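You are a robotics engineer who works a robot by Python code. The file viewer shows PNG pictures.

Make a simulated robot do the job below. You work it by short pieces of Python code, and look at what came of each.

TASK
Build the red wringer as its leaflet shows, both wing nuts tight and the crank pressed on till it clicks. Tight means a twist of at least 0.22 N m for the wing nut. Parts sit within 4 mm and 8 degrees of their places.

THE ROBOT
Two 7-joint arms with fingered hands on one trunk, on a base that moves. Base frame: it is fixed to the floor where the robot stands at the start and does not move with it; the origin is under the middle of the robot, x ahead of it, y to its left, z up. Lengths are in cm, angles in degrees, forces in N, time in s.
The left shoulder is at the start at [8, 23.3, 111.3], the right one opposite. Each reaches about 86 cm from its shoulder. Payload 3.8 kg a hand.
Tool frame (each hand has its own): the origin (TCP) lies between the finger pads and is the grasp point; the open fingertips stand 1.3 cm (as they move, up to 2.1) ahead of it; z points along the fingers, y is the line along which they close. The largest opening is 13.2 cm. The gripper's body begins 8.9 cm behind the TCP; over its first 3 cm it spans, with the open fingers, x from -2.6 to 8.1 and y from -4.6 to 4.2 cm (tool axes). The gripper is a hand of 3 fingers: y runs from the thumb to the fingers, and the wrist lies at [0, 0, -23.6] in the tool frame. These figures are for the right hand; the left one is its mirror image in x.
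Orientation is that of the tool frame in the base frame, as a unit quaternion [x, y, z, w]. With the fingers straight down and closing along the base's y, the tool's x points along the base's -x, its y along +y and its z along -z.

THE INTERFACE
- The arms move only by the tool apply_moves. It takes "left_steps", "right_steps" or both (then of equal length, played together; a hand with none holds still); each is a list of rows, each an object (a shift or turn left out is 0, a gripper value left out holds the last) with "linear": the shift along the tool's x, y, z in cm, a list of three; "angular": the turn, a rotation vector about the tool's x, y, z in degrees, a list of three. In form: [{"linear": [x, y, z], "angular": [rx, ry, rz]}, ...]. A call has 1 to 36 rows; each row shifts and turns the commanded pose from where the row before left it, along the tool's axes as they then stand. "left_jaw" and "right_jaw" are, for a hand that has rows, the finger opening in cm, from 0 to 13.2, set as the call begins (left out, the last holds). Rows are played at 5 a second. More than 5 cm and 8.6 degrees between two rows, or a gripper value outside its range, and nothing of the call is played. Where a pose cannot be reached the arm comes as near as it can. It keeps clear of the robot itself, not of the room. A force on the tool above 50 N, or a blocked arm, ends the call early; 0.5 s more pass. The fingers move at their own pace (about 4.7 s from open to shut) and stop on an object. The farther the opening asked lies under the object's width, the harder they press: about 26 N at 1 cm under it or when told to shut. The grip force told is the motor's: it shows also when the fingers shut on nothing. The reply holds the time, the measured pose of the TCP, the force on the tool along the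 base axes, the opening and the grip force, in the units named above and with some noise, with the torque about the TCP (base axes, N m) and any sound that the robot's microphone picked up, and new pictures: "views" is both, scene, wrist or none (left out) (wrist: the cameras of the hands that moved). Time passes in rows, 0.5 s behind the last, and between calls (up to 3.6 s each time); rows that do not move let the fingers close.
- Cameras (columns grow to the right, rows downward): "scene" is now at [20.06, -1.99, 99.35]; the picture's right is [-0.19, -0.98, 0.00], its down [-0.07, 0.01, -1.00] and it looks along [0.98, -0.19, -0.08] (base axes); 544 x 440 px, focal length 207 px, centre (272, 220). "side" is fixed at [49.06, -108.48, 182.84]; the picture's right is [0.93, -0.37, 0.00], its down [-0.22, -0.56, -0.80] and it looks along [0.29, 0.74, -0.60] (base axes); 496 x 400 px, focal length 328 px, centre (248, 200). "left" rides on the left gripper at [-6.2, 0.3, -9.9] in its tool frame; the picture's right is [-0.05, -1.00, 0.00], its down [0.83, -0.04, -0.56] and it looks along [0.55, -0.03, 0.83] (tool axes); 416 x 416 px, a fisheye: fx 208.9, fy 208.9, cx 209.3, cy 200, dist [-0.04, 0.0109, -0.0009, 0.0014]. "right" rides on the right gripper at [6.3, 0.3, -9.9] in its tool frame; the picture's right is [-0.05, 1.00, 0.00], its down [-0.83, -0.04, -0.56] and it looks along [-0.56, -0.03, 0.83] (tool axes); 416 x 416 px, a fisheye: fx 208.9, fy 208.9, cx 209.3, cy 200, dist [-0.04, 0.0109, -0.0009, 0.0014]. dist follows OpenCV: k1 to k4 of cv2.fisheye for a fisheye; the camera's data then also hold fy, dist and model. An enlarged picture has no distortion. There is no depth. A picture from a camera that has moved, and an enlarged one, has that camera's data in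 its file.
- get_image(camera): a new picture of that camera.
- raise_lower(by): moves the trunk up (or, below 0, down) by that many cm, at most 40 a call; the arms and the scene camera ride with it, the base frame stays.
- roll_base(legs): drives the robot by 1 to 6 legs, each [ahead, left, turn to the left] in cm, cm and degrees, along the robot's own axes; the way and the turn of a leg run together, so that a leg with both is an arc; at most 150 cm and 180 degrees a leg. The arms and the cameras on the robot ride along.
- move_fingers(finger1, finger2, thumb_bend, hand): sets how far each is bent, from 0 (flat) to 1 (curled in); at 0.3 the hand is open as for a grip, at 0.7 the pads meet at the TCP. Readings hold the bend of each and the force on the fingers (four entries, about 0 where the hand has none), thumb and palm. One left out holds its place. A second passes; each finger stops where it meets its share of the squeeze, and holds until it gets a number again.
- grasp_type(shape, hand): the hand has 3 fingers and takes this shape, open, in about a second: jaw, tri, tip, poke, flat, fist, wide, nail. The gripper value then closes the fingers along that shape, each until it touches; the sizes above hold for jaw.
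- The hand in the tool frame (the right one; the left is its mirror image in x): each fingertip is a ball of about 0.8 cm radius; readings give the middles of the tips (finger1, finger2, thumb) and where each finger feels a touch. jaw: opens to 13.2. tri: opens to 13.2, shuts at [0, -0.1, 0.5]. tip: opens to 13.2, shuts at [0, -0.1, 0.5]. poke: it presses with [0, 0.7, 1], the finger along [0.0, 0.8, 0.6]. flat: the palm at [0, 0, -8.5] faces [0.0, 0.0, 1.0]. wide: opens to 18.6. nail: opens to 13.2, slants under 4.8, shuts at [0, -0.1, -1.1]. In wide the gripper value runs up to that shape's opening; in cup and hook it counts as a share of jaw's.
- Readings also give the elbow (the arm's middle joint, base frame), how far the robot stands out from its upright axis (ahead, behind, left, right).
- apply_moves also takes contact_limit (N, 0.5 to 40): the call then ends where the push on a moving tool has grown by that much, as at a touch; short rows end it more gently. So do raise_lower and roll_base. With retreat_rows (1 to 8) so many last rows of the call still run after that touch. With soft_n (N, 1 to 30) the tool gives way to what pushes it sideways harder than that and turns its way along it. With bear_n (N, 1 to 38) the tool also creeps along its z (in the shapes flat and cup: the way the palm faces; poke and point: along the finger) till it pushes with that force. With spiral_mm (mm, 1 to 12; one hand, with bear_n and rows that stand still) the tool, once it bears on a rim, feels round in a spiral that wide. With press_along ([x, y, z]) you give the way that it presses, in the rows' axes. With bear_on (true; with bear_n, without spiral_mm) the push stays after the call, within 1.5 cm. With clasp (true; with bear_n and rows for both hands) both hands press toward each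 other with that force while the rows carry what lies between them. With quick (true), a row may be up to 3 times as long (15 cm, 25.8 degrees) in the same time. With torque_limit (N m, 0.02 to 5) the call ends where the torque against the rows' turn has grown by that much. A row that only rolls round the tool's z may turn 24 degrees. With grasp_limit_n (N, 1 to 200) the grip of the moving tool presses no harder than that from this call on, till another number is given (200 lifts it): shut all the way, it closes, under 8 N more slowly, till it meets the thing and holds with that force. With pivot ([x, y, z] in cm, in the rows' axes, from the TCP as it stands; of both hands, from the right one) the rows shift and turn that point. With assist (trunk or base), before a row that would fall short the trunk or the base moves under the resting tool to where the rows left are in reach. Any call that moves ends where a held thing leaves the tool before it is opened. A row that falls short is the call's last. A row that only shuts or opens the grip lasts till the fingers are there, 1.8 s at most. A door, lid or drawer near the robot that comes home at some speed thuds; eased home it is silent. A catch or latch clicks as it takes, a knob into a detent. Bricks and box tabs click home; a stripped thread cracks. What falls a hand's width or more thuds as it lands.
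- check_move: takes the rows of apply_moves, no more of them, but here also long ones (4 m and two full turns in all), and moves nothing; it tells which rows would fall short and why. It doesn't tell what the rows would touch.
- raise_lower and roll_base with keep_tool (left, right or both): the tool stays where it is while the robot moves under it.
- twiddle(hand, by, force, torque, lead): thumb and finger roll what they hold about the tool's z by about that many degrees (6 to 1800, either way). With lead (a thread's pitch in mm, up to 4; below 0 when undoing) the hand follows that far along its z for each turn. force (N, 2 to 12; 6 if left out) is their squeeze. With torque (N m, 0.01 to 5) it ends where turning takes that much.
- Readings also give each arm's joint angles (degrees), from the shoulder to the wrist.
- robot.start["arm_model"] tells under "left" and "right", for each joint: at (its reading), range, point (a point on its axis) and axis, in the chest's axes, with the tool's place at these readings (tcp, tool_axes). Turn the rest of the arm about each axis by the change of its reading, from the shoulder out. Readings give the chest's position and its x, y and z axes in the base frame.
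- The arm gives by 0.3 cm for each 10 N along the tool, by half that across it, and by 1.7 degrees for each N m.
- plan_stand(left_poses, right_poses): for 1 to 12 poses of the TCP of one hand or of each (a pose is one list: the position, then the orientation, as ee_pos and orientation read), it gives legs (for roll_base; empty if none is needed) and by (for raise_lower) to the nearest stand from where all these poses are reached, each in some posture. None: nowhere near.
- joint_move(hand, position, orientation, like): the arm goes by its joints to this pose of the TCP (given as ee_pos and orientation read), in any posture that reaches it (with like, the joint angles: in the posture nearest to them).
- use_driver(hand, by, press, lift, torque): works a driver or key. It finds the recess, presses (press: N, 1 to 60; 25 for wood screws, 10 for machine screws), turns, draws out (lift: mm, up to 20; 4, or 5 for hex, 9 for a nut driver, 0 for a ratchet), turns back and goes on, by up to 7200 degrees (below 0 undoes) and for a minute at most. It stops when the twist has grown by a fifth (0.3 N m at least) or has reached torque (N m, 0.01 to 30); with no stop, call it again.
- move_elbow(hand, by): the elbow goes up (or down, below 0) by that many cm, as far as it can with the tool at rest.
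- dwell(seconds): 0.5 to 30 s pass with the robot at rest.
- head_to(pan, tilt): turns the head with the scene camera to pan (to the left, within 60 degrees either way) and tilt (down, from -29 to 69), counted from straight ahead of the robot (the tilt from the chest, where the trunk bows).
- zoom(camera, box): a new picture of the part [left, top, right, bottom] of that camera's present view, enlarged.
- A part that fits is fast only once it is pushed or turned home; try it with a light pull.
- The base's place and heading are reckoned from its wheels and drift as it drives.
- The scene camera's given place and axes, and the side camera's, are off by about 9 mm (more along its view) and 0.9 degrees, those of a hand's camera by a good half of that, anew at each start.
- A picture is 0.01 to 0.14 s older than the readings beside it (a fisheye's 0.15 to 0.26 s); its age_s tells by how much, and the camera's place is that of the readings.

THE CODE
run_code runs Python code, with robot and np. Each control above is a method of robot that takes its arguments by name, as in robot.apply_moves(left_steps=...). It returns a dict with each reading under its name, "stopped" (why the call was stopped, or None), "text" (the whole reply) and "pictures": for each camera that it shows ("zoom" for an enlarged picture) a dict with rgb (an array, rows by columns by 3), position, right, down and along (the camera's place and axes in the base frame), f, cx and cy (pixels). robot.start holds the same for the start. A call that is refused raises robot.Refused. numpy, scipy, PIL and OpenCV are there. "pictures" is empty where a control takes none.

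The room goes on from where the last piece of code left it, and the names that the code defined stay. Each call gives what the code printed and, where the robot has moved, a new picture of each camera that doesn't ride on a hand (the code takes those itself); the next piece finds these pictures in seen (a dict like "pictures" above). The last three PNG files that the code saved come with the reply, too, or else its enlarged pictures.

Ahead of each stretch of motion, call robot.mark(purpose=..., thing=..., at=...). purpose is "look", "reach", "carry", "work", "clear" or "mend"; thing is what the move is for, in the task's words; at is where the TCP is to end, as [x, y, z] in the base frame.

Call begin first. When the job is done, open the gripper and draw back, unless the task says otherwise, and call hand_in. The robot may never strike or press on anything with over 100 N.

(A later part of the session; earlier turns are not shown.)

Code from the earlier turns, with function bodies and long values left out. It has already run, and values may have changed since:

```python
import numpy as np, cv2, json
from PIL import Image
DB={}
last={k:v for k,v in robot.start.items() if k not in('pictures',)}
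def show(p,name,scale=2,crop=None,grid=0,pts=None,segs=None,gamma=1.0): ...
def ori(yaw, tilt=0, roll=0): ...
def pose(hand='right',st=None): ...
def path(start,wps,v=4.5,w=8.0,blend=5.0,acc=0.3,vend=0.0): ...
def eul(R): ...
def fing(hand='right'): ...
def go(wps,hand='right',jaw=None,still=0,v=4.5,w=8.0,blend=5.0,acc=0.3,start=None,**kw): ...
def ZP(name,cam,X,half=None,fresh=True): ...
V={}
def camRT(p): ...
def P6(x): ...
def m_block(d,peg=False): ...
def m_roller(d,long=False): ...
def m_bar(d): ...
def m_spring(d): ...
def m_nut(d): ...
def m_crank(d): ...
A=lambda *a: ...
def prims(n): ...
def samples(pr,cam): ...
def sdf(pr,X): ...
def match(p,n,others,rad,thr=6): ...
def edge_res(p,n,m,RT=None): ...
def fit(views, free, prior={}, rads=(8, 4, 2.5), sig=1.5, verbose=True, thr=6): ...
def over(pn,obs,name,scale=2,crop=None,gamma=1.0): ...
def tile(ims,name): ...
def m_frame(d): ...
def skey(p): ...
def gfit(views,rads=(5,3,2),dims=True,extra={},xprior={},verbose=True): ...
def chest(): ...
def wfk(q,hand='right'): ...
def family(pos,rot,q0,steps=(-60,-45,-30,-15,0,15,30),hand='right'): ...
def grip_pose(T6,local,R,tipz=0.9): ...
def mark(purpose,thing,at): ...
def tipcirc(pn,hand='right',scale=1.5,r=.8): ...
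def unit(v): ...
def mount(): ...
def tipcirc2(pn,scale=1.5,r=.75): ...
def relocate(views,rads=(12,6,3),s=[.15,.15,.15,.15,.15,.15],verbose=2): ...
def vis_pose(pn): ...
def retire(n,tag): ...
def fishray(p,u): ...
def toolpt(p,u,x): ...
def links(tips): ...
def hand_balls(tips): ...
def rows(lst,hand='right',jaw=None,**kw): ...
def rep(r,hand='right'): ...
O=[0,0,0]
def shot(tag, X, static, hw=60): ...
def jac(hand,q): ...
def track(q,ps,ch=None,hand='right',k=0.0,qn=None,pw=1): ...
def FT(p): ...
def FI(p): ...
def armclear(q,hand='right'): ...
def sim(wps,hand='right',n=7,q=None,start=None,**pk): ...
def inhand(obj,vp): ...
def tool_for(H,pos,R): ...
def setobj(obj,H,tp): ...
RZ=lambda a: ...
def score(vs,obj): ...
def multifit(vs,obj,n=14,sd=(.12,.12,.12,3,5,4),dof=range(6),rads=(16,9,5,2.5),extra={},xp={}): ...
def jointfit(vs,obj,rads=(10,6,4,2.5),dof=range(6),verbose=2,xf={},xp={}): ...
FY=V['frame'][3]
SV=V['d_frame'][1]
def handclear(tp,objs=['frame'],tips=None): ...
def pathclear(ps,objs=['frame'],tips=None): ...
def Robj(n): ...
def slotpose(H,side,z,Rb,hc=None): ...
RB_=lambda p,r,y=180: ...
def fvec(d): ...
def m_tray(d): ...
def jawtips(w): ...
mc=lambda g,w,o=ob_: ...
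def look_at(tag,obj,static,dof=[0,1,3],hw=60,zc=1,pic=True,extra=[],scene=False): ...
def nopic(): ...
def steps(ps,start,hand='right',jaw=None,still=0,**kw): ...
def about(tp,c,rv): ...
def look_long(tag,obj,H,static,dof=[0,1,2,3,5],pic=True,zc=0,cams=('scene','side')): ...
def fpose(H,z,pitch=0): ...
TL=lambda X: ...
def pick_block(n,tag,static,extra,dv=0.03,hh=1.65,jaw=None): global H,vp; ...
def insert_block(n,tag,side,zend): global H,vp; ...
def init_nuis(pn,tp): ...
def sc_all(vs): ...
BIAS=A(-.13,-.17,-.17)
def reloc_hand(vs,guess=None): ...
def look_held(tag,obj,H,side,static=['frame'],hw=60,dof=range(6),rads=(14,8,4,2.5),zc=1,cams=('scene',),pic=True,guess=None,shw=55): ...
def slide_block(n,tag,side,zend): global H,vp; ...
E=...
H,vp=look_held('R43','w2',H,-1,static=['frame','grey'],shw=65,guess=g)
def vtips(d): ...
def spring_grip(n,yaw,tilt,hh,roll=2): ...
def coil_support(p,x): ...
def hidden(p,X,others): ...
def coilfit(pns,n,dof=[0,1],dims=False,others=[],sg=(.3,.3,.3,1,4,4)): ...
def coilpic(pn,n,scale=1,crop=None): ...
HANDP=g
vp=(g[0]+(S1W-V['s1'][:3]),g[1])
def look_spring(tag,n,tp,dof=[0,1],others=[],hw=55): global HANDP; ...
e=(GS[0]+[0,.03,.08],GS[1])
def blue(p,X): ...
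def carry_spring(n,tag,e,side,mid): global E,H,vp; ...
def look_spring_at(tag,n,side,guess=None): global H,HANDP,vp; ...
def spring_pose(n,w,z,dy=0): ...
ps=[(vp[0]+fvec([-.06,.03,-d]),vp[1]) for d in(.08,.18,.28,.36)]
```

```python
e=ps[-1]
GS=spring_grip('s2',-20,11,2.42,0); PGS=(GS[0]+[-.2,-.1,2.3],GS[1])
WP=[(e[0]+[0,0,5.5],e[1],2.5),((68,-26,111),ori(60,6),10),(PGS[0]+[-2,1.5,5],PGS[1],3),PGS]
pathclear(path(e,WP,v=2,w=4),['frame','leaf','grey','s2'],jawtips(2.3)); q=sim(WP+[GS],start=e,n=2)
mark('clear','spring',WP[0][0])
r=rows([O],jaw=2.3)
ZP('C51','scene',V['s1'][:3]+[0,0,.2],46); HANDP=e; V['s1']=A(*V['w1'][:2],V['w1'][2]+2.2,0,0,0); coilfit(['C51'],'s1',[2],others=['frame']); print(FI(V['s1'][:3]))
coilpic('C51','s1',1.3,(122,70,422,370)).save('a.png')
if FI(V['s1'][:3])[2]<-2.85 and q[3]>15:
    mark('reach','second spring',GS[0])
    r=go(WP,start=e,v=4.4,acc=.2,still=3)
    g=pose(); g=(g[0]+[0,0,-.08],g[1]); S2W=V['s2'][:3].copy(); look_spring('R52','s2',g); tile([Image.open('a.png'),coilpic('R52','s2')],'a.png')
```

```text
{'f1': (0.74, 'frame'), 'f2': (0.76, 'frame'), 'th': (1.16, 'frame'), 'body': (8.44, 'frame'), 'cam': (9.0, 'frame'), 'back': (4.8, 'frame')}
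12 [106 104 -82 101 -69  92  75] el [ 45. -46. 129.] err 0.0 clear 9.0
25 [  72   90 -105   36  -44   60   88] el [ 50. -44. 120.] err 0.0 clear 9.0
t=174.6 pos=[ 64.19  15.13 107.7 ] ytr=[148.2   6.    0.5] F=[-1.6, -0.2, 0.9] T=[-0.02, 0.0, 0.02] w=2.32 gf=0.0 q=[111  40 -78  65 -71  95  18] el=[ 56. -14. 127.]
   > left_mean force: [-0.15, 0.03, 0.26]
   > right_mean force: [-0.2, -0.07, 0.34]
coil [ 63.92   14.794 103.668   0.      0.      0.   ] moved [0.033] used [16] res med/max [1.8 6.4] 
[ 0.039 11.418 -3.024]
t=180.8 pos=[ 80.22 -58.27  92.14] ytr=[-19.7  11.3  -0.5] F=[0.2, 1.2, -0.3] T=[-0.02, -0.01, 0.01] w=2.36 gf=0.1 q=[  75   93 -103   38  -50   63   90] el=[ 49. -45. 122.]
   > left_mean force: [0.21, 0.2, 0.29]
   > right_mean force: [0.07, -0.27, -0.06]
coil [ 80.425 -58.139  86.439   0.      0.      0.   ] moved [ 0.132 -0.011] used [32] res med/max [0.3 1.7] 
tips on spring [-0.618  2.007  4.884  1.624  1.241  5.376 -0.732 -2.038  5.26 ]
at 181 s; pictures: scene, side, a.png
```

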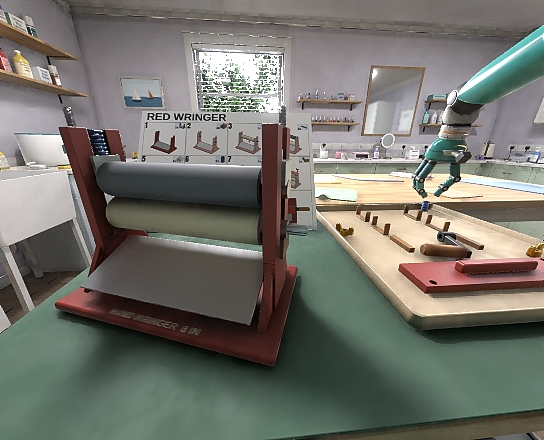

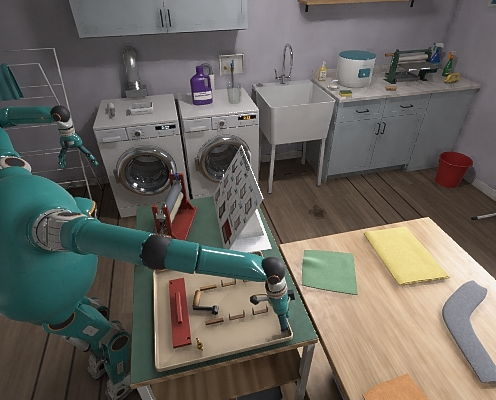

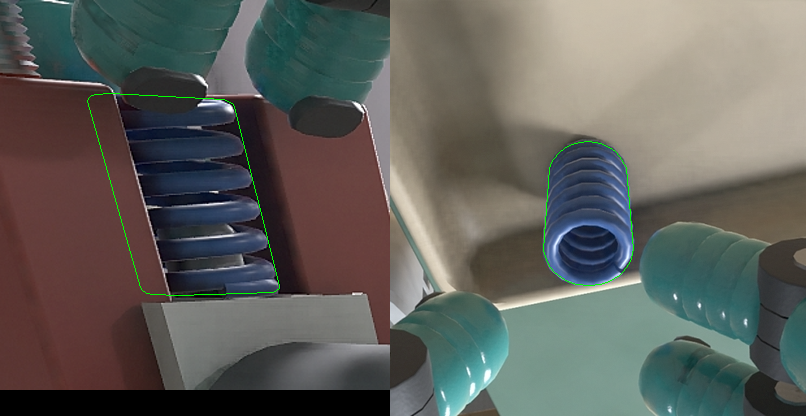

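```python
print(last['trunk travel left (down, up)'],last['chest position'])
GS=spring_grip('s2',-20,11,2.46,0.5); GS=(GS[0]+GS[1].apply([.08,0,0]),GS[1])
r=go([(GS[0]+[0,0,1.3],GS[1],.5),GS],start=g,jaw=1.9,v=.6,acc=.4,still=2,contact_limit=3); fing(); print(GS[0])
look_spring('R53','s2',GS); ZP('C53','scene',V['s2'][:3]+[0,0,2])
tile([coilpic('R53','s2'),tipcirc('C53',scale=2.5).crop((475,340,885,756))],'a.png')
```

```text
[-46.7, 1.5] [11.84, -2.82, 117.31]
t=182.8 pos=[ 80.13 -58.21  89.56] ytr=[-20.1  11.2   0.8] F=[0.3, 0.7, -0.8] T=[0.0, 0.0, -0.02] w=1.71 gf=0.1 q=[  70   90 -101   36  -45   61   88] el=[ 49. -45. 120.]
   > left_mean force: [-0.14, -0.06, 0.17]
   > right_mean force: [-0.38, -0.69, -0.4]
   tips [[1.26, 1.68, 0.61], [-1.21, 1.71, 0.62], [-0.03, -1.81, 0.41]] bend [0.64, 0.64, 0.65] ff [0.0, 0.0, 0.1, 0.0, 0.0, 0.0]
[ 80.204 -58.265  89.324]
coil [ 80.329 -58.262  86.439   0.      0.      0.   ] moved [-0.096 -0.123] used [30] res med/max [0.4 3.2] 
tips on spring [-0.601  1.966  2.06   1.689  1.16   2.522 -0.641 -1.738  2.472]
at 183 s; pictures: scene, side, a.png
```

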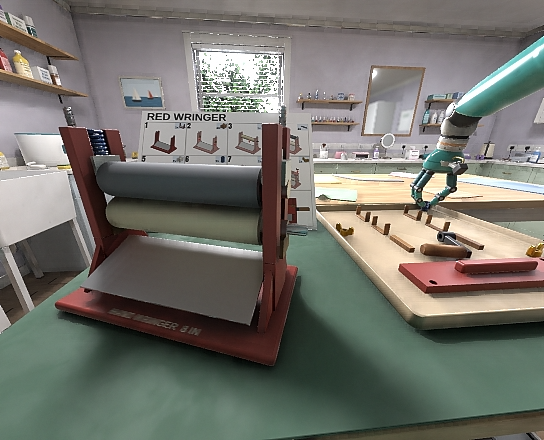

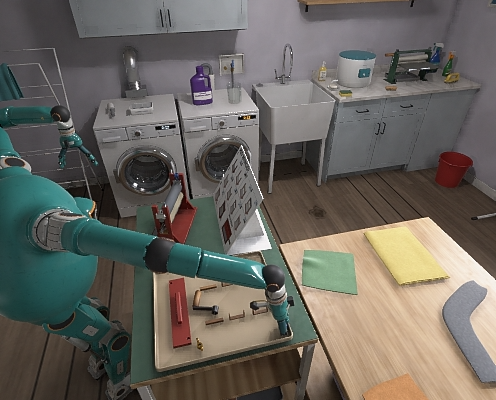

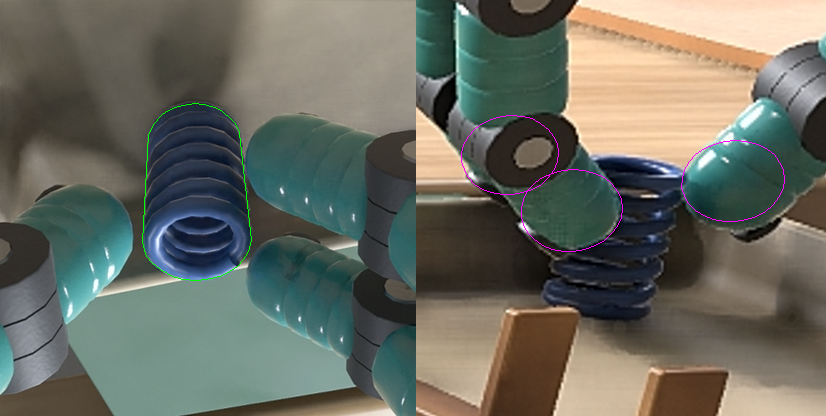

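```python
e=(GS[0]+GS[1].apply([0,-.1,0])+[0,0,-.14],GS[1]); r=steps([e],GS); r=rows([O,O,O,O],jaw=0,grasp_limit_n=5); fing()
e=(e[0]+[0,0,.12],e[1]); look_spring('R54','s2',e,[0,1,4,5])
if min(np.array(last['right_finger forces'])[[0,1,4]])>1.2 and np.abs(V['s2'][4:]).max()<9:
    if carry_spring('s2','R55',e,-1,((66,-32,110),ori(70,8),10)): look_spring_at('R55','s2',-1)
else: coilpic('R54','s2').save('a.png')
```

```text
t=183.2 pos=[ 80.06 -58.23  89.45] ytr=[-20.1  11.2   0.8] F=[-0.3, 0.4, 1.6] T=[0.02, -0.04, -0.03] w=1.71 gf=0.1 q=[  69   90 -101   35  -45   61   88] el=[ 50. -44. 120.]
   > right_touch: [-, [-1.38, 1.63, 1.51], -]
t=184.6 pos=[ 80.05 -58.23  89.4 ] ytr=[-20.1  11.2   0.8] F=[0.7, 0.5, 0.8] T=[0.01, -0.04, 0.03] w=0.8 gf=5.2 q=[  69   90 -101   35  -45   61   88] el=[ 50. -44. 120.]
   > left_mean force: [0.13, 0.24, 0.06]
   > right_mean force: [0.03, 0.27, 1.14]
   > right_touch: [[0.84, 0.7, 0.56], [-0.89, 0.74, 0.7], [-0.13, -0.69, 0.41]]
   tips [[1.19, 1.17, 0.53], [-1.23, 1.1, 0.56], [-0.05, -1.3, 0.37]] bend [0.68, 0.68, 0.67] ff [3.2, 3.0, 0.0, 0.0, 4.5, 0.0]
coil [ 80.354 -58.316  86.439   0.      1.817   0.873] moved [ 0.025 -0.054  1.817  0.873] used [21] res med/max [0.1 1.1] 
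tips on spring [-0.851  1.46   2.079  1.347  0.584  2.594 -0.594 -1.264  2.501]
t=185.7 pos=[ 80.05 -58.29  90.87] ytr=[-20.1  11.2   0.8] F=[-1.5, -0.7, 0.2] T=[0.03, 0.02, 0.0] w=0.8 gf=5.1 q=[  72   92 -101   36  -47   62   89] el=[ 50. -45. 120.]
   > right_touch: [[0.81, 0.65, 0.61], [-0.76, 0.61, 0.38], [-0.11, -0.72, 0.35]]
   tips [[1.19, 1.17, 0.53], [-1.23, 1.1, 0.56], [-0.05, -1.3, 0.37]] bend [0.68, 0.68, 0.67] ff [3.1, 2.3, 0.0, 0.0, 4.6, 0.0]
{'f1': (0.37, 'frame'), 'f2': (2.4, 'frame'), 'th': (1.71, 'frame'), 'body': (9.0, 'frame'), 'cam': (9.0, 'frame'), 'back': (4.8, 'frame')}
25 [109  82 -76 115 -55  89  22] el [ 53. -37. 130.] err 0.0 clear 9.0
t=192.0 pos=[ 53.69  -5.12 110.34] ytr=[152.3  13.3   0.1] F=[-0.4, -0.4, -1.5] T=[-0.02, 0.03, 0.02] w=0.82 gf=5.2 q=[109  82 -75 115 -55  90  22] el=[ 53. -37. 130.]
   > left_mean force: [-0.21, 0.14, 0.09]
   > right_mean force: [0.09, -0.07, 0.11]
   > right_touch: [[0.8, 0.69, 0.64], [-0.66, 0.64, 0.33], [-0.09, -0.63, 0.38]]
   tips [[1.17, 1.21, 0.62], [-1.23, 1.1, 0.56], [-0.05, -1.3, 0.37]] bend [0.67, 0.68, 0.67] ff [2.7, 2.5, 0.0, 0.0, 4.4, 0.0]
frame score 798
vis-read [-0.063 -0.29  -0.095]
coil [ 53.419  -5.392 107.557 172.184  -3.408  -1.859] moved [ 0.09  -0.05   0.165 -2.796 -1.333] used [18, 21] res med/max [ 1.8 24.2] 
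bottom [0.036 0.153 0.865] top [0.232 0.122 3.788]
at 192 s; pictures: scene, side, a.png
```

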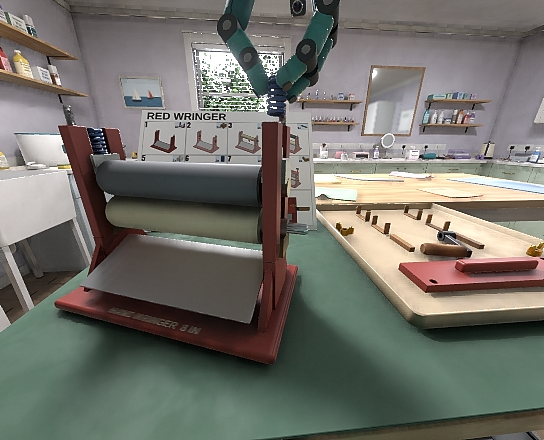

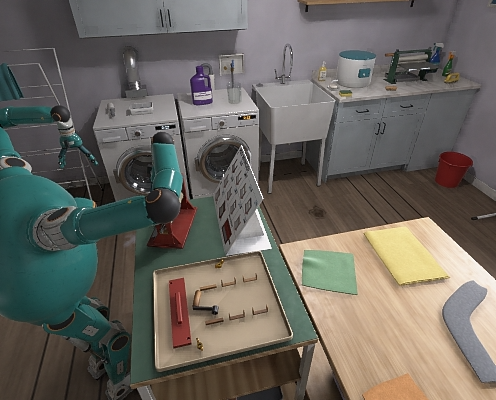

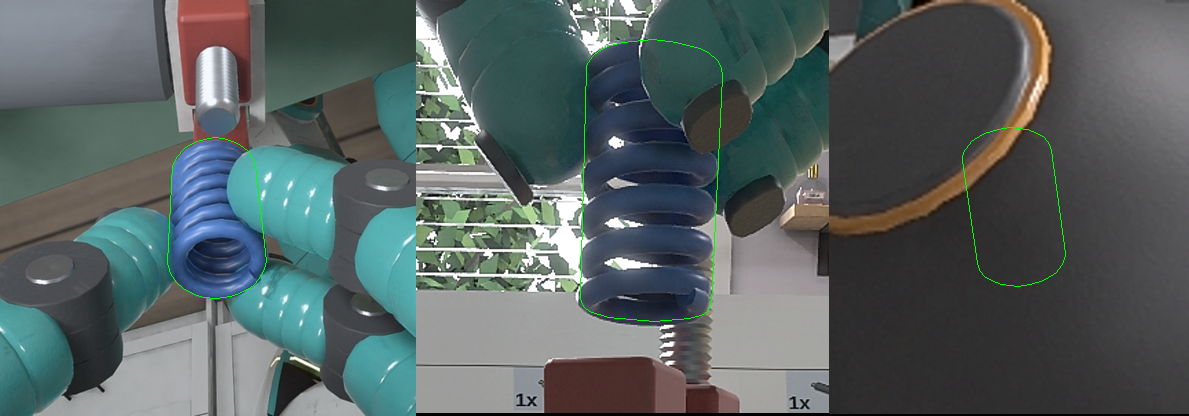

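```python
best=[]
for dy in(-25,-20,-15,-10,-5):
    c=[{k:v for k,v in handclear(spring_pose('s2','w2',z,dy)).items() if k in('f1','f2','th')} for z in(-.9,-1.8)]; best.append((min(min(x.values()) for x in c),dy))
print(best); dy=max(best)[1]
ps=[spring_pose('s2','w2',z,d*dy) for z,d in((.7,.2),(.5,.55),(.25,.85),(-.05,1),(-.4,1),(-.8,1),(-1.15,1),(-1.4,1),(-1.55,1))]
r=steps(ps,vp,still=2,contact_limit=2.5); fing()
look_spring_at('R56','s2',-1,ps[-1]); print('peg',FI(V['w2'][:3])-[0,-SV,-3.4])
```

```text
[(-0.23, -25), (-0.23, -20), (-0.23, -15), (-0.21, -10), (-0.2, -5)]
t=194.4 pos=[ 53.5   -5.32 107.87] ytr=[147.3   9.3   0.8] F=[-0.6, -0.8, -0.1] T=[0.0, 0.01, 0.01] w=0.82 gf=5.1 q=[108  82 -76 119 -60  87  30] el=[ 53. -37. 130.]
   > left_mean force: [-0.21, -0.29, 0.08]
   > right_mean force: [0.23, 0.14, 0.03]
   > right_touch: [[0.82, 0.68, 0.56], [-0.76, 0.67, 0.44], [-0.12, -0.53, 0.38]]
   tips [[1.17, 1.21, 0.62], [-1.23, 1.1, 0.56], [-0.05, -1.3, 0.37]] bend [0.67, 0.68, 0.67] ff [2.8, 2.6, 0.0, 0.0, 4.5, 0.1]
frame score 558
vis-read [ 0.009 -0.239 -0.069]
coil [ 53.332  -5.548 105.092 167.059  -2.878  -1.219] moved [-0.099  0.102 -0.015 -2.739 -1.374] used [13, 13] res med/max [ 0.6 12.8] 
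bottom [ 0.031 -0.025 -1.6  ] top [ 0.189 -0.048  1.326]
peg [ 0.014 -0.028 -1.86 ]
at 194 s; pictures: scene, side, a.png
```

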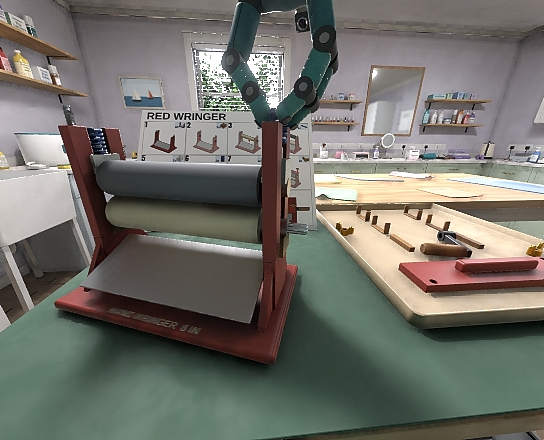

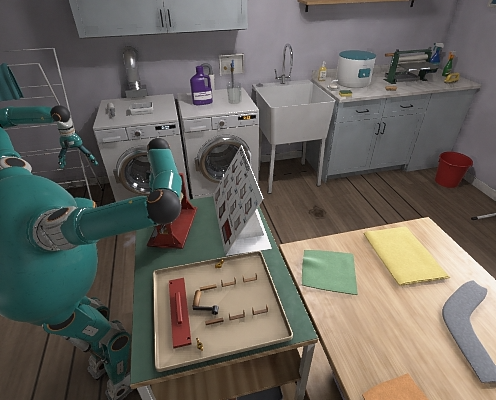

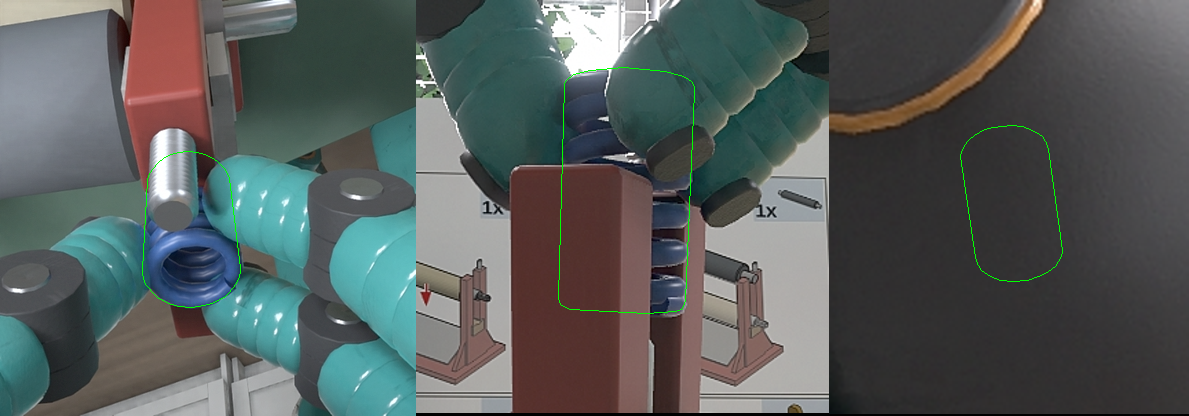

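```python
ps=[(vp[0]+fvec([-.08,0,-d]),vp[1]) for d in(.1,.22,.32,.4)]
r=steps(ps,vp,still=1,contact_limit=2.5); fing()
ZP('C57','scene',V['s2'][:3]+[0,0,.5],46); ZP('R57','right',V['s2'][:3]+[0,0,1.5],55); tile([show(DB['R57'],None,.9),show(DB['C57'],None,1.25,(122,70,422,370),gamma=.7)],'a.png')
```

```text
t=195.6 pos=[ 53.43  -5.29 107.62] ytr=[147.2   9.4   0.7] F=[-0.9, -0.7, 0.9] T=[0.02, -0.01, -0.02] w=0.83 gf=4.9 q=[108  82 -76 120 -60  87  30] el=[ 53. -37. 130.]
   > right_touch: [[0.92, 0.73, 0.7], [-0.7, 0.68, 0.5], [-0.1, -0.6, 0.4]]
   tips [[1.25, 1.28, 0.47], [-1.23, 1.1, 0.56], [-0.05, -1.3, 0.37]] bend [0.68, 0.68, 0.67] ff [4.4, 2.6, 0.0, 0.0, 4.4, 0.0]
at 196 s; pictures: scene, side, a.png
```

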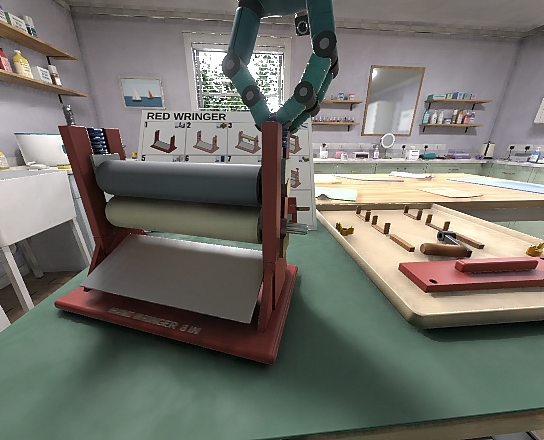

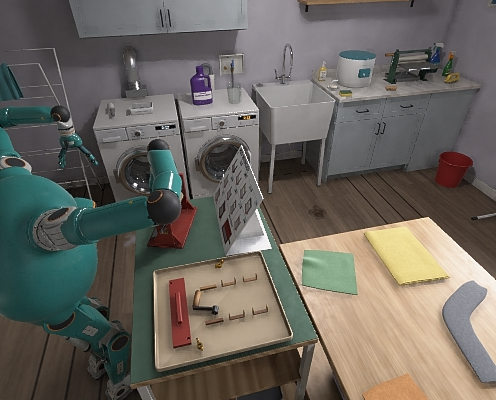

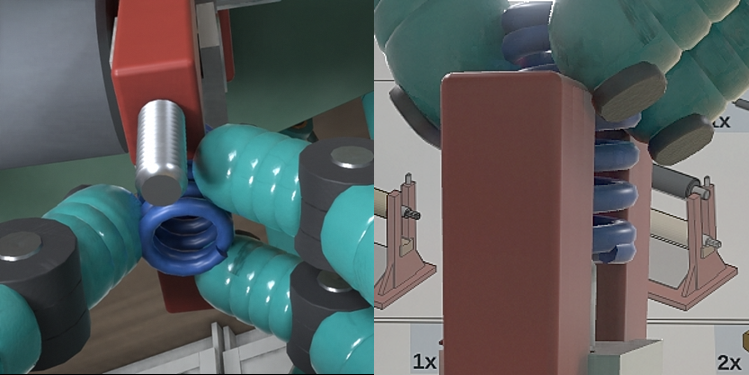

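```python
e=ps[-1]
ZP('S58','side',V['bar'][:3],50);ZP('C58','scene',V['bar'][:3],85); retire('bar','0'); relocate({'C58':['crank','-bar','n1']},(6,3),.04,0); fit({'S58':['bar'],'C58':['bar']},{'bar':[0,1,3]})
GB=grip_pose(V['bar'],[-0.07,0,2.24],ori(V['bar'][3]+90,0,2),.47); PGB=(GB[0]+[-.05,-.1,2.5],GB[1])
WP=[(e[0]+[0,0,5.5],e[1],2.5),((53,-24,109),ori(110,3),7),(PGB[0]+[0,0,4.5],PGB[1],2.5),PGB]
pathclear(path(e,WP,v=2,w=4),['frame','bar','crank'],jawtips(2.4)); q=sim(WP+[GB],start=e,n=2)
mark('clear','second spring',WP[0][0])
r=rows([O],jaw=2.5)
ZP('C59','scene',V['s2'][:3]+[0,0,.2],55); HANDP=e; V['s2']=A(*V['w2'][:2],V['w2'][2]+2.2,0,0,0); coilfit(['C59'],'s2',[2],others=['frame']); print(FI(V['s2'][:3]))
im0=coilpic('C59','s2',1.3,(122,70,422,370)); im0.save('a.png')
if FI(V['s2'][:3])[2]<-2.85:
    mark('reach','top bar',GB[0])
    r=go(WP,start=e,v=4.2,acc=.2,still=3)
    vp=look_at('R60','bar',['crank','n1','frame'],hw=90,extra=[V['crank'][:3],V['n1'][:3],FT([0,-SV,-8])],pic=False)
    tile([im0,over('R60w',['bar','crank'],None,1)],'a.png')
```

```text
edges 586 median px 0.3
  bar [ 50.915 -38.557  86.437  -8.052   0.      0.   ] +- [0.   0.01 0.04]
{'f1': (0.73, 'frame'), 'f2': (0.78, 'frame'), 'th': (1.18, 'frame'), 'body': (7.78, 'frame'), 'cam': (8.01, 'frame'), 'back': (4.8, 'bar')}
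6 [107 119 -79 133 -62  92  44] el [ 38. -51. 128.] err 0.0 clear 9.0
13 [  90  132 -112  131  -88   60   47] el [ 30. -53. 128.] err 0.0 clear 9.0
t=196.8 pos=[ 53.46  -5.26 107.59] ytr=[147.3   9.3   0.8] F=[-0.5, -0.4, 0.1] T=[0.0, 0.01, -0.02] w=2.39 gf=0.2 q=[108  82 -76 120 -60  87  30] el=[ 53. -37. 130.]
   > left_mean force: [-0.06, -0.19, -0.18]
   > right_mean force: [-0.28, -0.49, 0.95]
coil [ 53.316  -5.542 103.655   0.      0.      0.   ] moved [0.024] used [15] res med/max [4.  8.6] 
[  0.014 -11.517  -3.037]
t=200.7 pos=[ 51.12 -38.48  91.93] ytr=[82.5 -0.3  1.4] F=[-0.2, 0.4, 0.4] T=[0.03, 0.04, -0.01] w=2.4 gf=0.2 q=[  94  135 -108  132  -86   66   46] el=[ 29. -53. 128.]
   > left_mean force: [-0.03, 0.03, -0.18]
   > right_mean force: [0.26, -0.08, -0.11]
bar [ 50.827 -38.616  86.437  -8.127   0.      0.   ] moved [-0.089 -0.059  0.    -0.075  0.     0.   ] score [ 81 145] vis-read [ 0.003 -0.061  0.036] [-0.124  0.146  0.173]
at 201 s; pictures: scene, side, a.png
```

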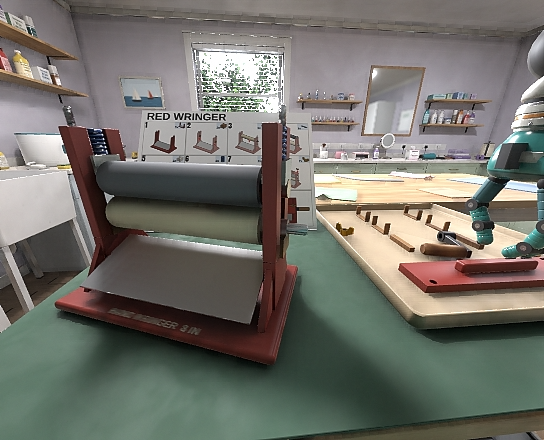

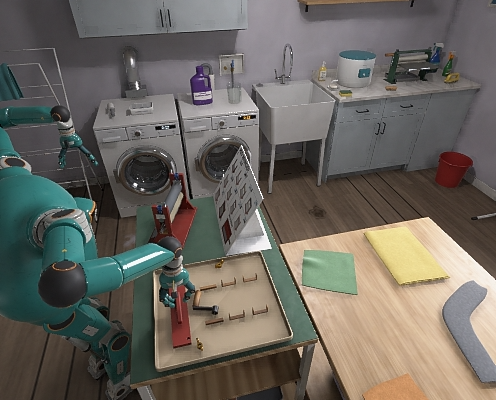

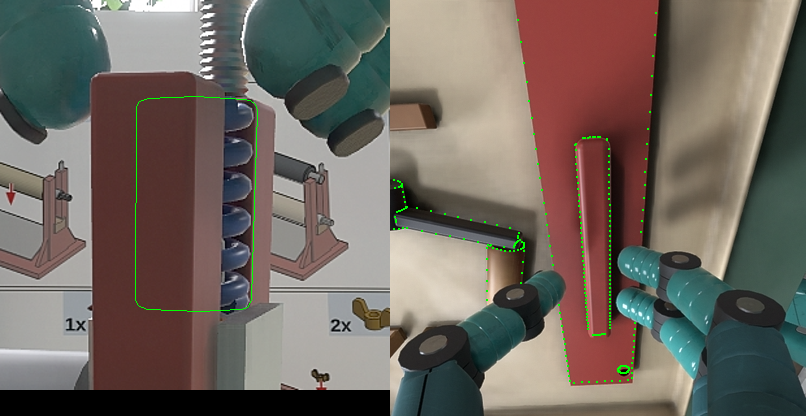

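```python
GB=grip_pose(V['bar'],[-0.05,0,2.22],ori(V['bar'][3]+90,0,2),.47)
r=go([(GB[0]+[0,0,1.3],GB[1],.5),GB],start=(vp[0]-[0,0,.08],vp[1]),v=.6,acc=.4,still=1,contact_limit=3)
old=V['bar'].copy(); ZP('C61','scene',V['bar'][:3],85); vs={'C61':['bar']}; fit(vs,{'bar':[0,1,3]},{'bar':(old,.3)},verbose=0); sc=score(vs,'bar'); print(V['bar']-old,sc)
if np.abs(V['bar']-old)[:2].max()<.3 and sc[0]>.4*sc[1]:
    r=rows([O,O,O,O],jaw=0,grasp_limit_n=22); fing()
    V['bar']=old; H=inhand('bar',GB); mark('carry','top bar',fpose(H,0)[0])
    e=(GB[0]+[0,0,1.5],GB[1]); r=go([e],start=GB,v=.6,acc=.35,still=2); fing()
    setobj('bar',H,e); ZP('C62','scene',V['bar'][:3],85); ZP('S62','side',V['bar'][:3],50)
    fit({'C62':['bar'],'S62':['bar']},{'bar':range(6)},rads=(14,8,4,2.5)); tile([over('C62',['bar'],None,.9),over('S62',['bar'],None,.9)],'a.png')
```

```text
t=202.5 pos=[ 50.91 -38.53  89.16] ytr=[82.  -0.2  2. ] F=[0.0, -0.5, 0.3] T=[-0.04, 0.03, 0.0] w=2.4 gf=0.0 q=[  91  132 -112  131  -89   61   47] el=[ 30. -53. 128.]
[0.057 0.08  0.    0.013 0.    0.   ] (np.float64(178.26387854576348), 195)
t=204.8 pos=[ 50.91 -38.57  89.17] ytr=[82.  -0.2  2. ] F=[0.4, -0.6, -0.2] T=[0.01, 0.0, -0.01] w=1.15 gf=22.0 q=[  91  132 -112  131  -89   61   47] el=[ 30. -53. 128.]
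   > left_mean force: [-0.15, 0.07, -0.01]
   > right_mean force: [-0.61, 0.16, 0.09]
   > right_touch: [[1.2, 0.66, 0.47], [-1.29, 0.69, 0.5], [0.06, -0.97, 0.39]]
   tips [[1.19, 1.29, 0.48], [-1.23, 1.31, 0.57], [-0.01, -1.44, 0.41]] bend [0.67, 0.67, 0.66] ff [9.8, 10.2, 0.1, 0.0, 20.1, 0.0]
t=206.8 pos=[ 50.8  -38.6   90.65] ytr=[82.  -0.2  2. ] F=[0.4, -0.3, -5.5] T=[-0.01, -0.02, 0.02] w=1.15 gf=21.4 q=[  94  134 -111  132  -87   65   46] el=[ 29. -53. 128.]
   > left_mean force: [-0.15, 0.06, 0.2]
   > right_mean force: [-0.04, 0.15, -5.55]
   > right_touch: [[1.23, 0.7, 0.47], [-1.16, 0.7, 0.51], [-0.01, -0.89, 0.47]]
   tips [[1.19, 1.29, 0.48], [-1.23, 1.31, 0.57], [-0.01, -1.44, 0.41]] bend [0.67, 0.67, 0.66] ff [10.1, 10.0, 0.0, 0.0, 20.1, 0.0]
edges 368 median px 0.23
  bar [ 50.945 -38.615  87.98   -8.087  -0.361  -0.282] +- [0.01 0.02 0.01 0.06 0.22 0.1 ]
at 207 s; pictures: scene, side, a.png
```

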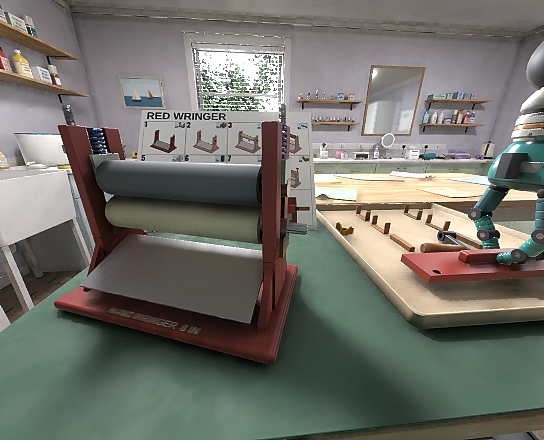

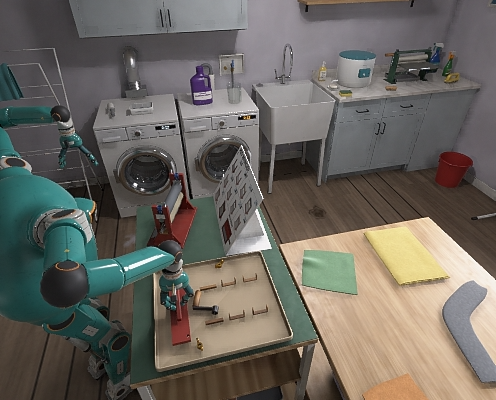

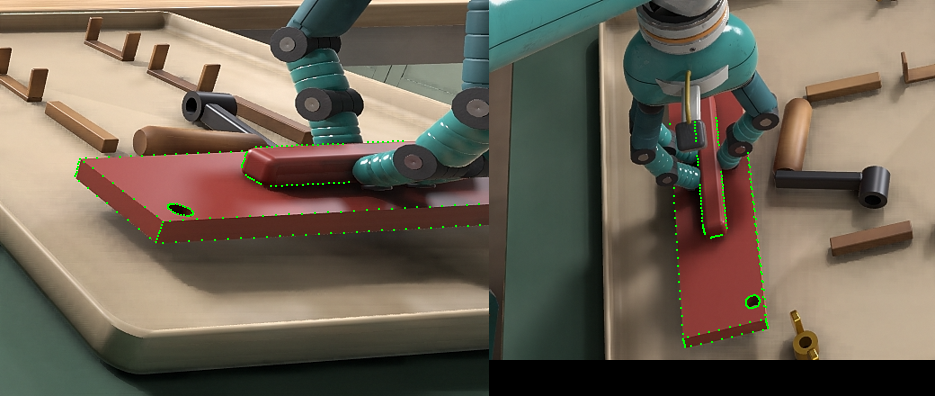

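```python
H=inhand('bar',e)
E=fpose(H,2.5); E=(E[0]+[.05,.2,0],E[1])
WP=[(e[0]+[1,0,16],e[1],6),((54,-27,114.5),ori(75,0,2),6),(E[0]+[0,0,2.4],E[1],2),E]
ps=path(e,WP,v=3.8,acc=.15); B=np.array([[x,y,0] for x in(-2.8,0,2.8) for y in np.linspace(-13,13,27)])
print(min(sdf(prims('frame'),FI(p[0]+p[1].apply(H[0]+H[1].apply(B)))).min() for p in ps[:-3])); q=sim(WP,start=e,n=2)
r=go(WP,start=e,v=3.8,acc=.15,still=3)
def look_bar(tag,guess=None,pic=True):
    global H,vp
    g=pose(); g=guess or (g[0]+BIAS,g[1]); setobj('bar',H,g); R,t=P6(V['bar']); L_,R_=t+R@[0,11.5,0],t+R@[0,-11.5,0]; st=['frame','grey','cream']
    ZP(tag+'L','scene',L_);ZP(tag+'R','scene',R_,70);ZP(tag+'W','scene',t-[0,0,6],130);ZP(tag+'s','side',t)
    relocate({tag+k:st+['-bar'] for k in 'LRW'},(8,5,3),.05,0)
    vs={tag+k:['bar','-frame'] for k in 'LRW'}
    multifit(vs,'bar',n=5,sd=(.1,.1,.1,.3,.5,.3))
    ZP(tag+'hL','right',L_,40);ZP(tag+'hR','right',R_,50,False);ZP(tag+'hw','right',t,120,False)
    hv={tag+k:['bar','frame'] for k in('hL','hR','hw')}
    reloc_hand(hv,tool_for(H,V['bar'][:3],Robj('bar')))
    jointfit({**hv,**{k:['bar']+st for k in vs}},'bar',(5,3,2.2),verbose=0); vp=vis_pose(tag+'hw'); H=inhand('bar',vp); R,t=P6(V['bar']); su=V['d_frame'][0]
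    print('scores',[np.round(score({k:['bar','-frame']},'bar')).astype(int) for k in list(vs)+list(hv)],'\n left hole',FI(t+R@[-su,SV,0])-[-su,SV,0],'right hole',FI(t+R@[su,-SV,0])-[su,-SV,0],'pitch',round(V['bar'][4],2),'vis-read',vp[0]-pose()[0])
    if pic: tile([over(tag+k,['bar','frame'],None,.8,gamma=.75) for k in('L','R','hR')],'a.png')
    else: nopic()
look_bar('R63')
```

```text
3.0417175733963626
8 [105 109 -65 122 -57 104  85] el [ 42. -48. 129.] err 0.0 clear 9.0
16 [111  59 -71  97 -69  98 118] el [ 57. -25. 129.] err 0.0 clear 9.0
t=212.1 pos=[ 58.72   5.1  111.84] ytr=[62.5  0.3  2.1] F=[0.9, -0.2, -5.3] T=[-0.01, 0.01, -0.02] w=1.15 gf=22.0 q=[110  59 -71  97 -69  98 118] el=[ 56. -25. 130.]
   > left_mean force: [-0.33, 0.29, 0.21]
   > right_mean force: [-0.24, 0.37, -5.77]
   > right_touch: [[1.15, 0.68, 0.53], [-1.21, 0.71, 0.51], [0.02, -0.84, 0.43]]
score 307 of 345 [ 58.675   4.96  109.039 -27.552  -0.122   0.327]
scores [array([60, 72]), array([71, 79]), array([176, 194]), array([70, 87]), array([39, 53]), array([153, 174])] 
 left hole [-0.053  0.279  2.411] right hole [-0.062  0.278  2.291] pitch -0.11 vis-read [-0.166 -0.108 -0.256]
at 212 s; pictures: scene, side, a.png
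```

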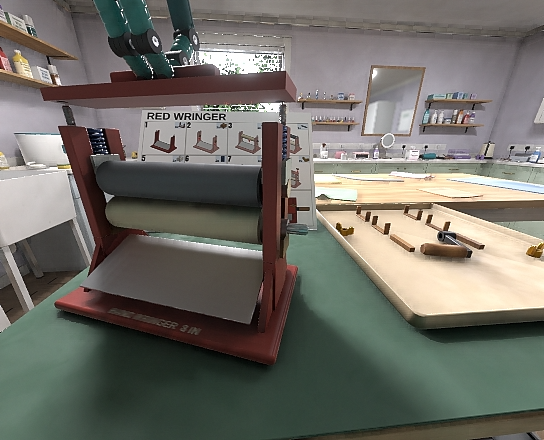

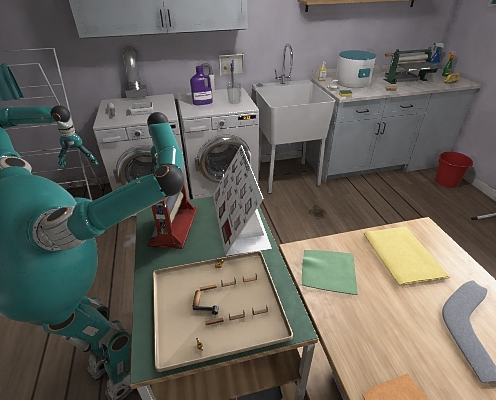

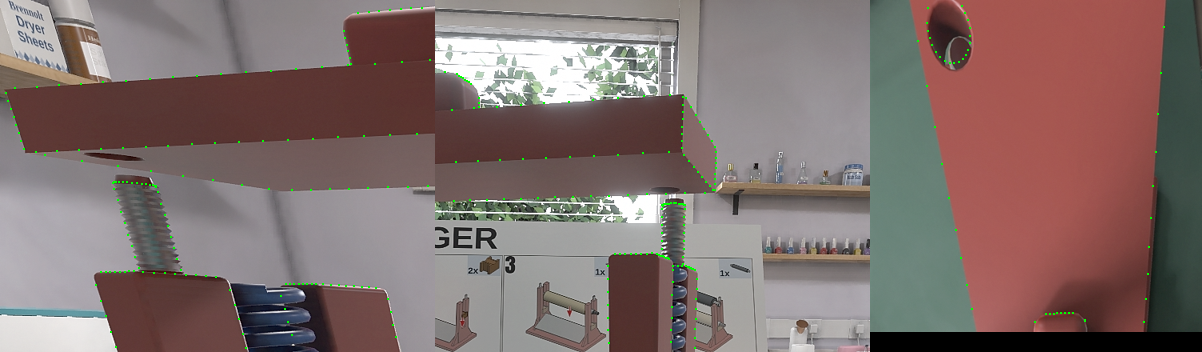

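```python
g=fpose(H,2.2); r=steps([g],vp,still=2); look_bar('R64',g,False)
def lower_bar(tag):
    z0=pose()[0][2]; zb=FI(V['bar'][:3])[2]
    r=steps([fpose(H,z) for z in(2.15,2.0,1.8,1.55,1.25,.9,.6,.35,.18,.05,-.07,-.19,-.3)],vp,contact_limit=4,still=1)
    look_bar(tag,fpose(H,zb+pose()[0][2]-z0))
d=FI(V['bar'][:3])
if np.abs(d[:2]).max()<.12 and abs(V['bar'][3]-FY)<.5: lower_bar('R65')
```

```text
t=213.1 pos=[ 58.63   4.73 111.69] ytr=[62.6 -0.   2.4] F=[0.3, 0.6, -4.6] T=[0.02, 0.01, 0.0] w=1.15 gf=21.8 q=[110  60 -71  97 -69  98 117] el=[ 56. -25. 129.]
   > left_mean force: [-0.2, -0.1, 0.21]
   > right_mean force: [-0.25, -0.39, -5.5]
   > right_touch: [[1.22, 0.75, 0.46], [-1.19, 0.72, 0.54], [0.0, -0.9, 0.4]]
score 312 of 347 [ 58.635   4.652 108.933 -27.586   0.142   0.054]
scores [array([57, 70]), array([76, 82]), array([177, 195]), array([70, 89]), array([37, 51]), array([148, 176])] 
 left hole [ 0.06  -0.008  2.259] right hole [ 0.057 -0.009  2.238] pitch 0.15 vis-read [-0.089 -0.04  -0.203]
t=216.2 pos=[ 58.48   4.77 109.51] ytr=[62.6 -0.   2.4] F=[0.4, -0.3, -5.3] T=[-0.02, 0.01, 0.01] w=1.15 gf=22.2 q=[109  60 -73  99 -70  95 118] el=[ 57. -25. 129.]
   > right_touch: [[1.2, 0.7, 0.54], [-1.22, 0.78, 0.47], [0.0, -0.9, 0.43]]
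   > stopped in row 13 (right hand): the force on the tool changed by as much as was asked; the commanded pose now lies on the row's line, as far along as the tool got
score 299 of 339 [ 58.484   4.667 106.702 -27.542   0.05    0.022]
scores [array([49, 64]), array([75, 83]), array([173, 190]), array([58, 79]), array([37, 47]), array([140, 166])] 
 left hole [-0.096 -0.075  0.015] right hole [-0.12  -0.079  0.005] pitch 0.06 vis-read [-0.151 -0.106 -0.261]
at 216 s; pictures: scene, side, a.png
```

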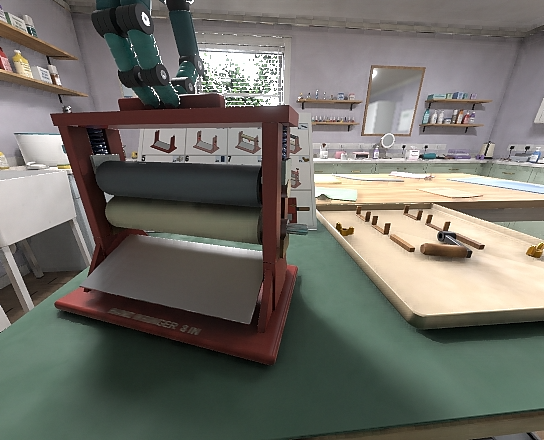

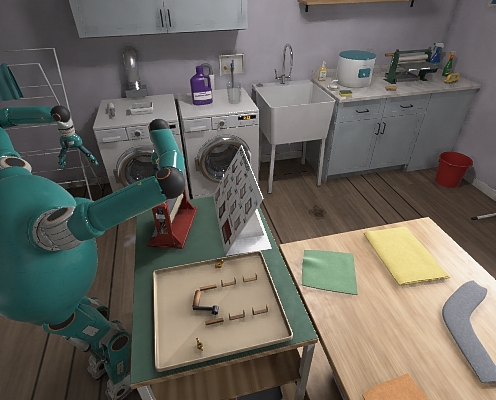

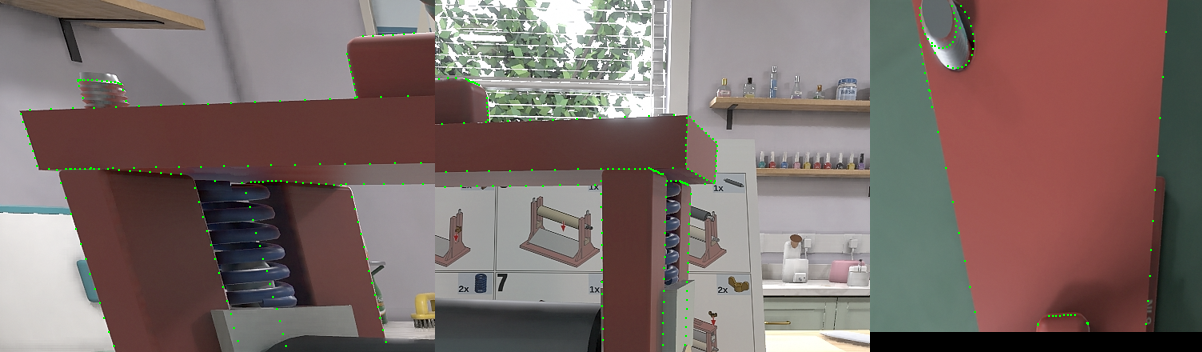

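```python
BARON=1
def nut_grip(n,yaw,hh=1.14,dy=.3,roll=1): R=ori(yaw,0,roll); return V[n][:3]+[0,0,hh]-R.apply([0,dy,.47]),R
for yaw in(214,222,230):
    for dy in(0.0,.15):
        g=nut_grip('n1',yaw,dy=dy); c=handclear(g,['rim','leaf','junk'],jawtips(2.0)); c2=handclear(g,['n1'],jawtips(2.0)); print(yaw,dy,{k:c[k] for k in('f1','th','cam')},[c2[k] for k in('f1','f2','th')])
print(V['n1'],V['n2'],TL(V['n1'][:3]),TL(V['n2'][:3]))
over('C2a',['n1'],'a.png',3,(105,160,245,270))
```

```text
214 0.0 {'f1': (2.1, 'rim'), 'th': (-0.06, 'rim'), 'cam': (2.06, 'leaf')} [0.5, 0.5, 0.28]
214 0.15 {'f1': (1.99, 'rim'), 'th': (-0.16, 'rim'), 'cam': (2.15, 'leaf')} [0.37, 0.37, 0.43]
222 0.0 {'f1': (1.81, 'rim'), 'th': (0.16, 'rim'), 'cam': (2.89, 'leaf')} [0.31, 0.5, 0.28]
222 0.15 {'f1': (1.71, 'rim'), 'th': (0.07, 'rim'), 'cam': (2.99, 'leaf')} [0.17, 0.37, 0.43]
230 0.0 {'f1': (1.51, 'rim'), 'th': (0.41, 'rim'), 'cam': (3.6, 'leaf')} [0.07, 0.5, 0.28]
230 0.15 {'f1': (1.43, 'rim'), 'th': (0.34, 'rim'), 'cam': (3.71, 'leaf')} [-0.07, 0.37, 0.43]
[ 69.516 -24.987  86.438  25.846   0.      0.   ] [ 54.023 -53.495  86.439  97.646   0.      0.   ] [-16.948  -2.378   0.001] [-28.307 -32.77    0.002]
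at 216 s; pictures: a.png
```

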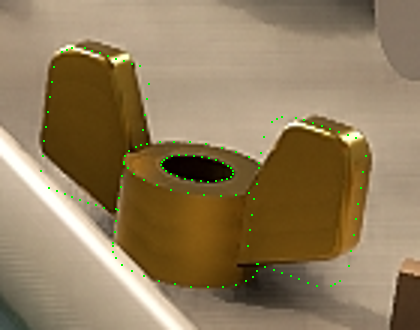

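```python
e=vp; GN=nut_grip('n1',224,dy=0.0); PGN=(GN[0]+[-.05,-.15,2.7],GN[1])
WP=[(e[0]+[0,0,3.5],e[1],2),((67,-12,111),ori(140),7),(PGN[0]+[-1,0,5],ori(215),3),PGN]
pathclear(path(e,WP,v=2,w=4),['frame','bar','leaf','n1'],jawtips(2.1)); q=sim(WP+[GN],start=e,n=2)
mark('clear','top bar',WP[0][0])
r=rows([O],jaw=2.25)
mark('reach','wing nut',GN[0])
r=go(WP,start=e,v=4.2,acc=.2,still=3)
def look_nut(tag,n,static,extra,guess=None,dof=[0,1,3],pic=True):
    X=V[n][:3]+[0,0,1]; ZP(tag,'right',X,55); ZP(tag+'w','right',X,115,False); vs={tag+'w':static+['-'+n]}
    for i,P_ in enumerate(extra): ZP(tag+'x%d'%i,'right',P_,50,False); vs[tag+'x%d'%i]=vs[tag+'w']
    g=pose(); g=guess or (g[0]+[-.12,-.05,-.1],g[1]); init_nuis(tag,g); k=skey(DB[tag]); old=V[n].copy()
    try: fit(vs,{k:range(6)},{k:(V[k].copy(),.12)},(10,6,3),verbose=0)
    except Exception: print('no static')
    multifit({tag:[n]},n,n=6,sd=(.1,.1,.05,4,2,2),dof=dof,rads=(12,6,3)); vp=vis_pose(tag); R,t=P6(V[n])
    print('moved',V[n]-old,'vis-read',vp[0]-pose()[0],'\n tips',((vp[0]+vp[1].apply(last['right_fingertips'])-t)@R).ravel())
    ZP(tag+'c','scene',X); tile([over(tag,[n],None,.9),over(tag+'c',[n],None,1.5,(147,95,397,345),gamma=.8)],'a.png') if pic else nopic()
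    return vp
vp=look_nut('R66','n1',['crank','n2'],[V['crank'][:3],V['n2'][:3]])
```

```text
{'f1': (0.43, 'bar'), 'f2': (0.42, 'bar'), 'th': (0.25, 'bar'), 'body': (7.6, 'leaf'), 'cam': (4.45, 'leaf'), 'back': (4.8, 'bar')}
11 [ 96  83 -64 101 -74 101  14] el [ 53. -38. 127.] err 0.0 clear 9.0
23 [ 67  93 -71 102 -86  71 -83] el [ 49. -45. 121.] err 0.0 clear 9.0
t=217.7 pos=[ 58.34   4.76 109.32] ytr=[62.5  0.   2.3] F=[0.6, 0.2, 1.0] T=[0.0, -0.01, 0.02] w=2.22 gf=0.0 q=[109  60 -73  99 -70  95 118] el=[ 57. -25. 129.]
   > left_mean force: [-0.19, 0.07, -0.06]
   > right_mean force: [0.59, 0.01, -0.36]
   > right_touch: [-, -, [-0.02, -2.26, 1.39]]
t=223.3 pos=[ 69.79 -25.17  90.86] ytr=[-135.8    0.     1.2] F=[0.1, -0.2, -0.2] T=[0.06, -0.02, -0.01] w=2.12 gf=0.0 q=[ 67  94 -67 102 -85  75 -83] el=[ 49. -45. 122.]
   > left_mean force: [0.01, 0.07, 0.1]
   > right_mean force: [-0.24, 0.18, -0.01]
score 98 of 146 [ 69.511 -24.919  86.438  25.2     0.      0.   ]
moved [-0.006  0.067  0.    -0.646  0.     0.   ] vis-read [-0.098  0.031 -0.137] 
 tips [ 1.795 -1.695  3.724 -0.48  -2.368  3.79  -0.579  1.681  3.832]
at 223 s; pictures: scene, side, a.png
```

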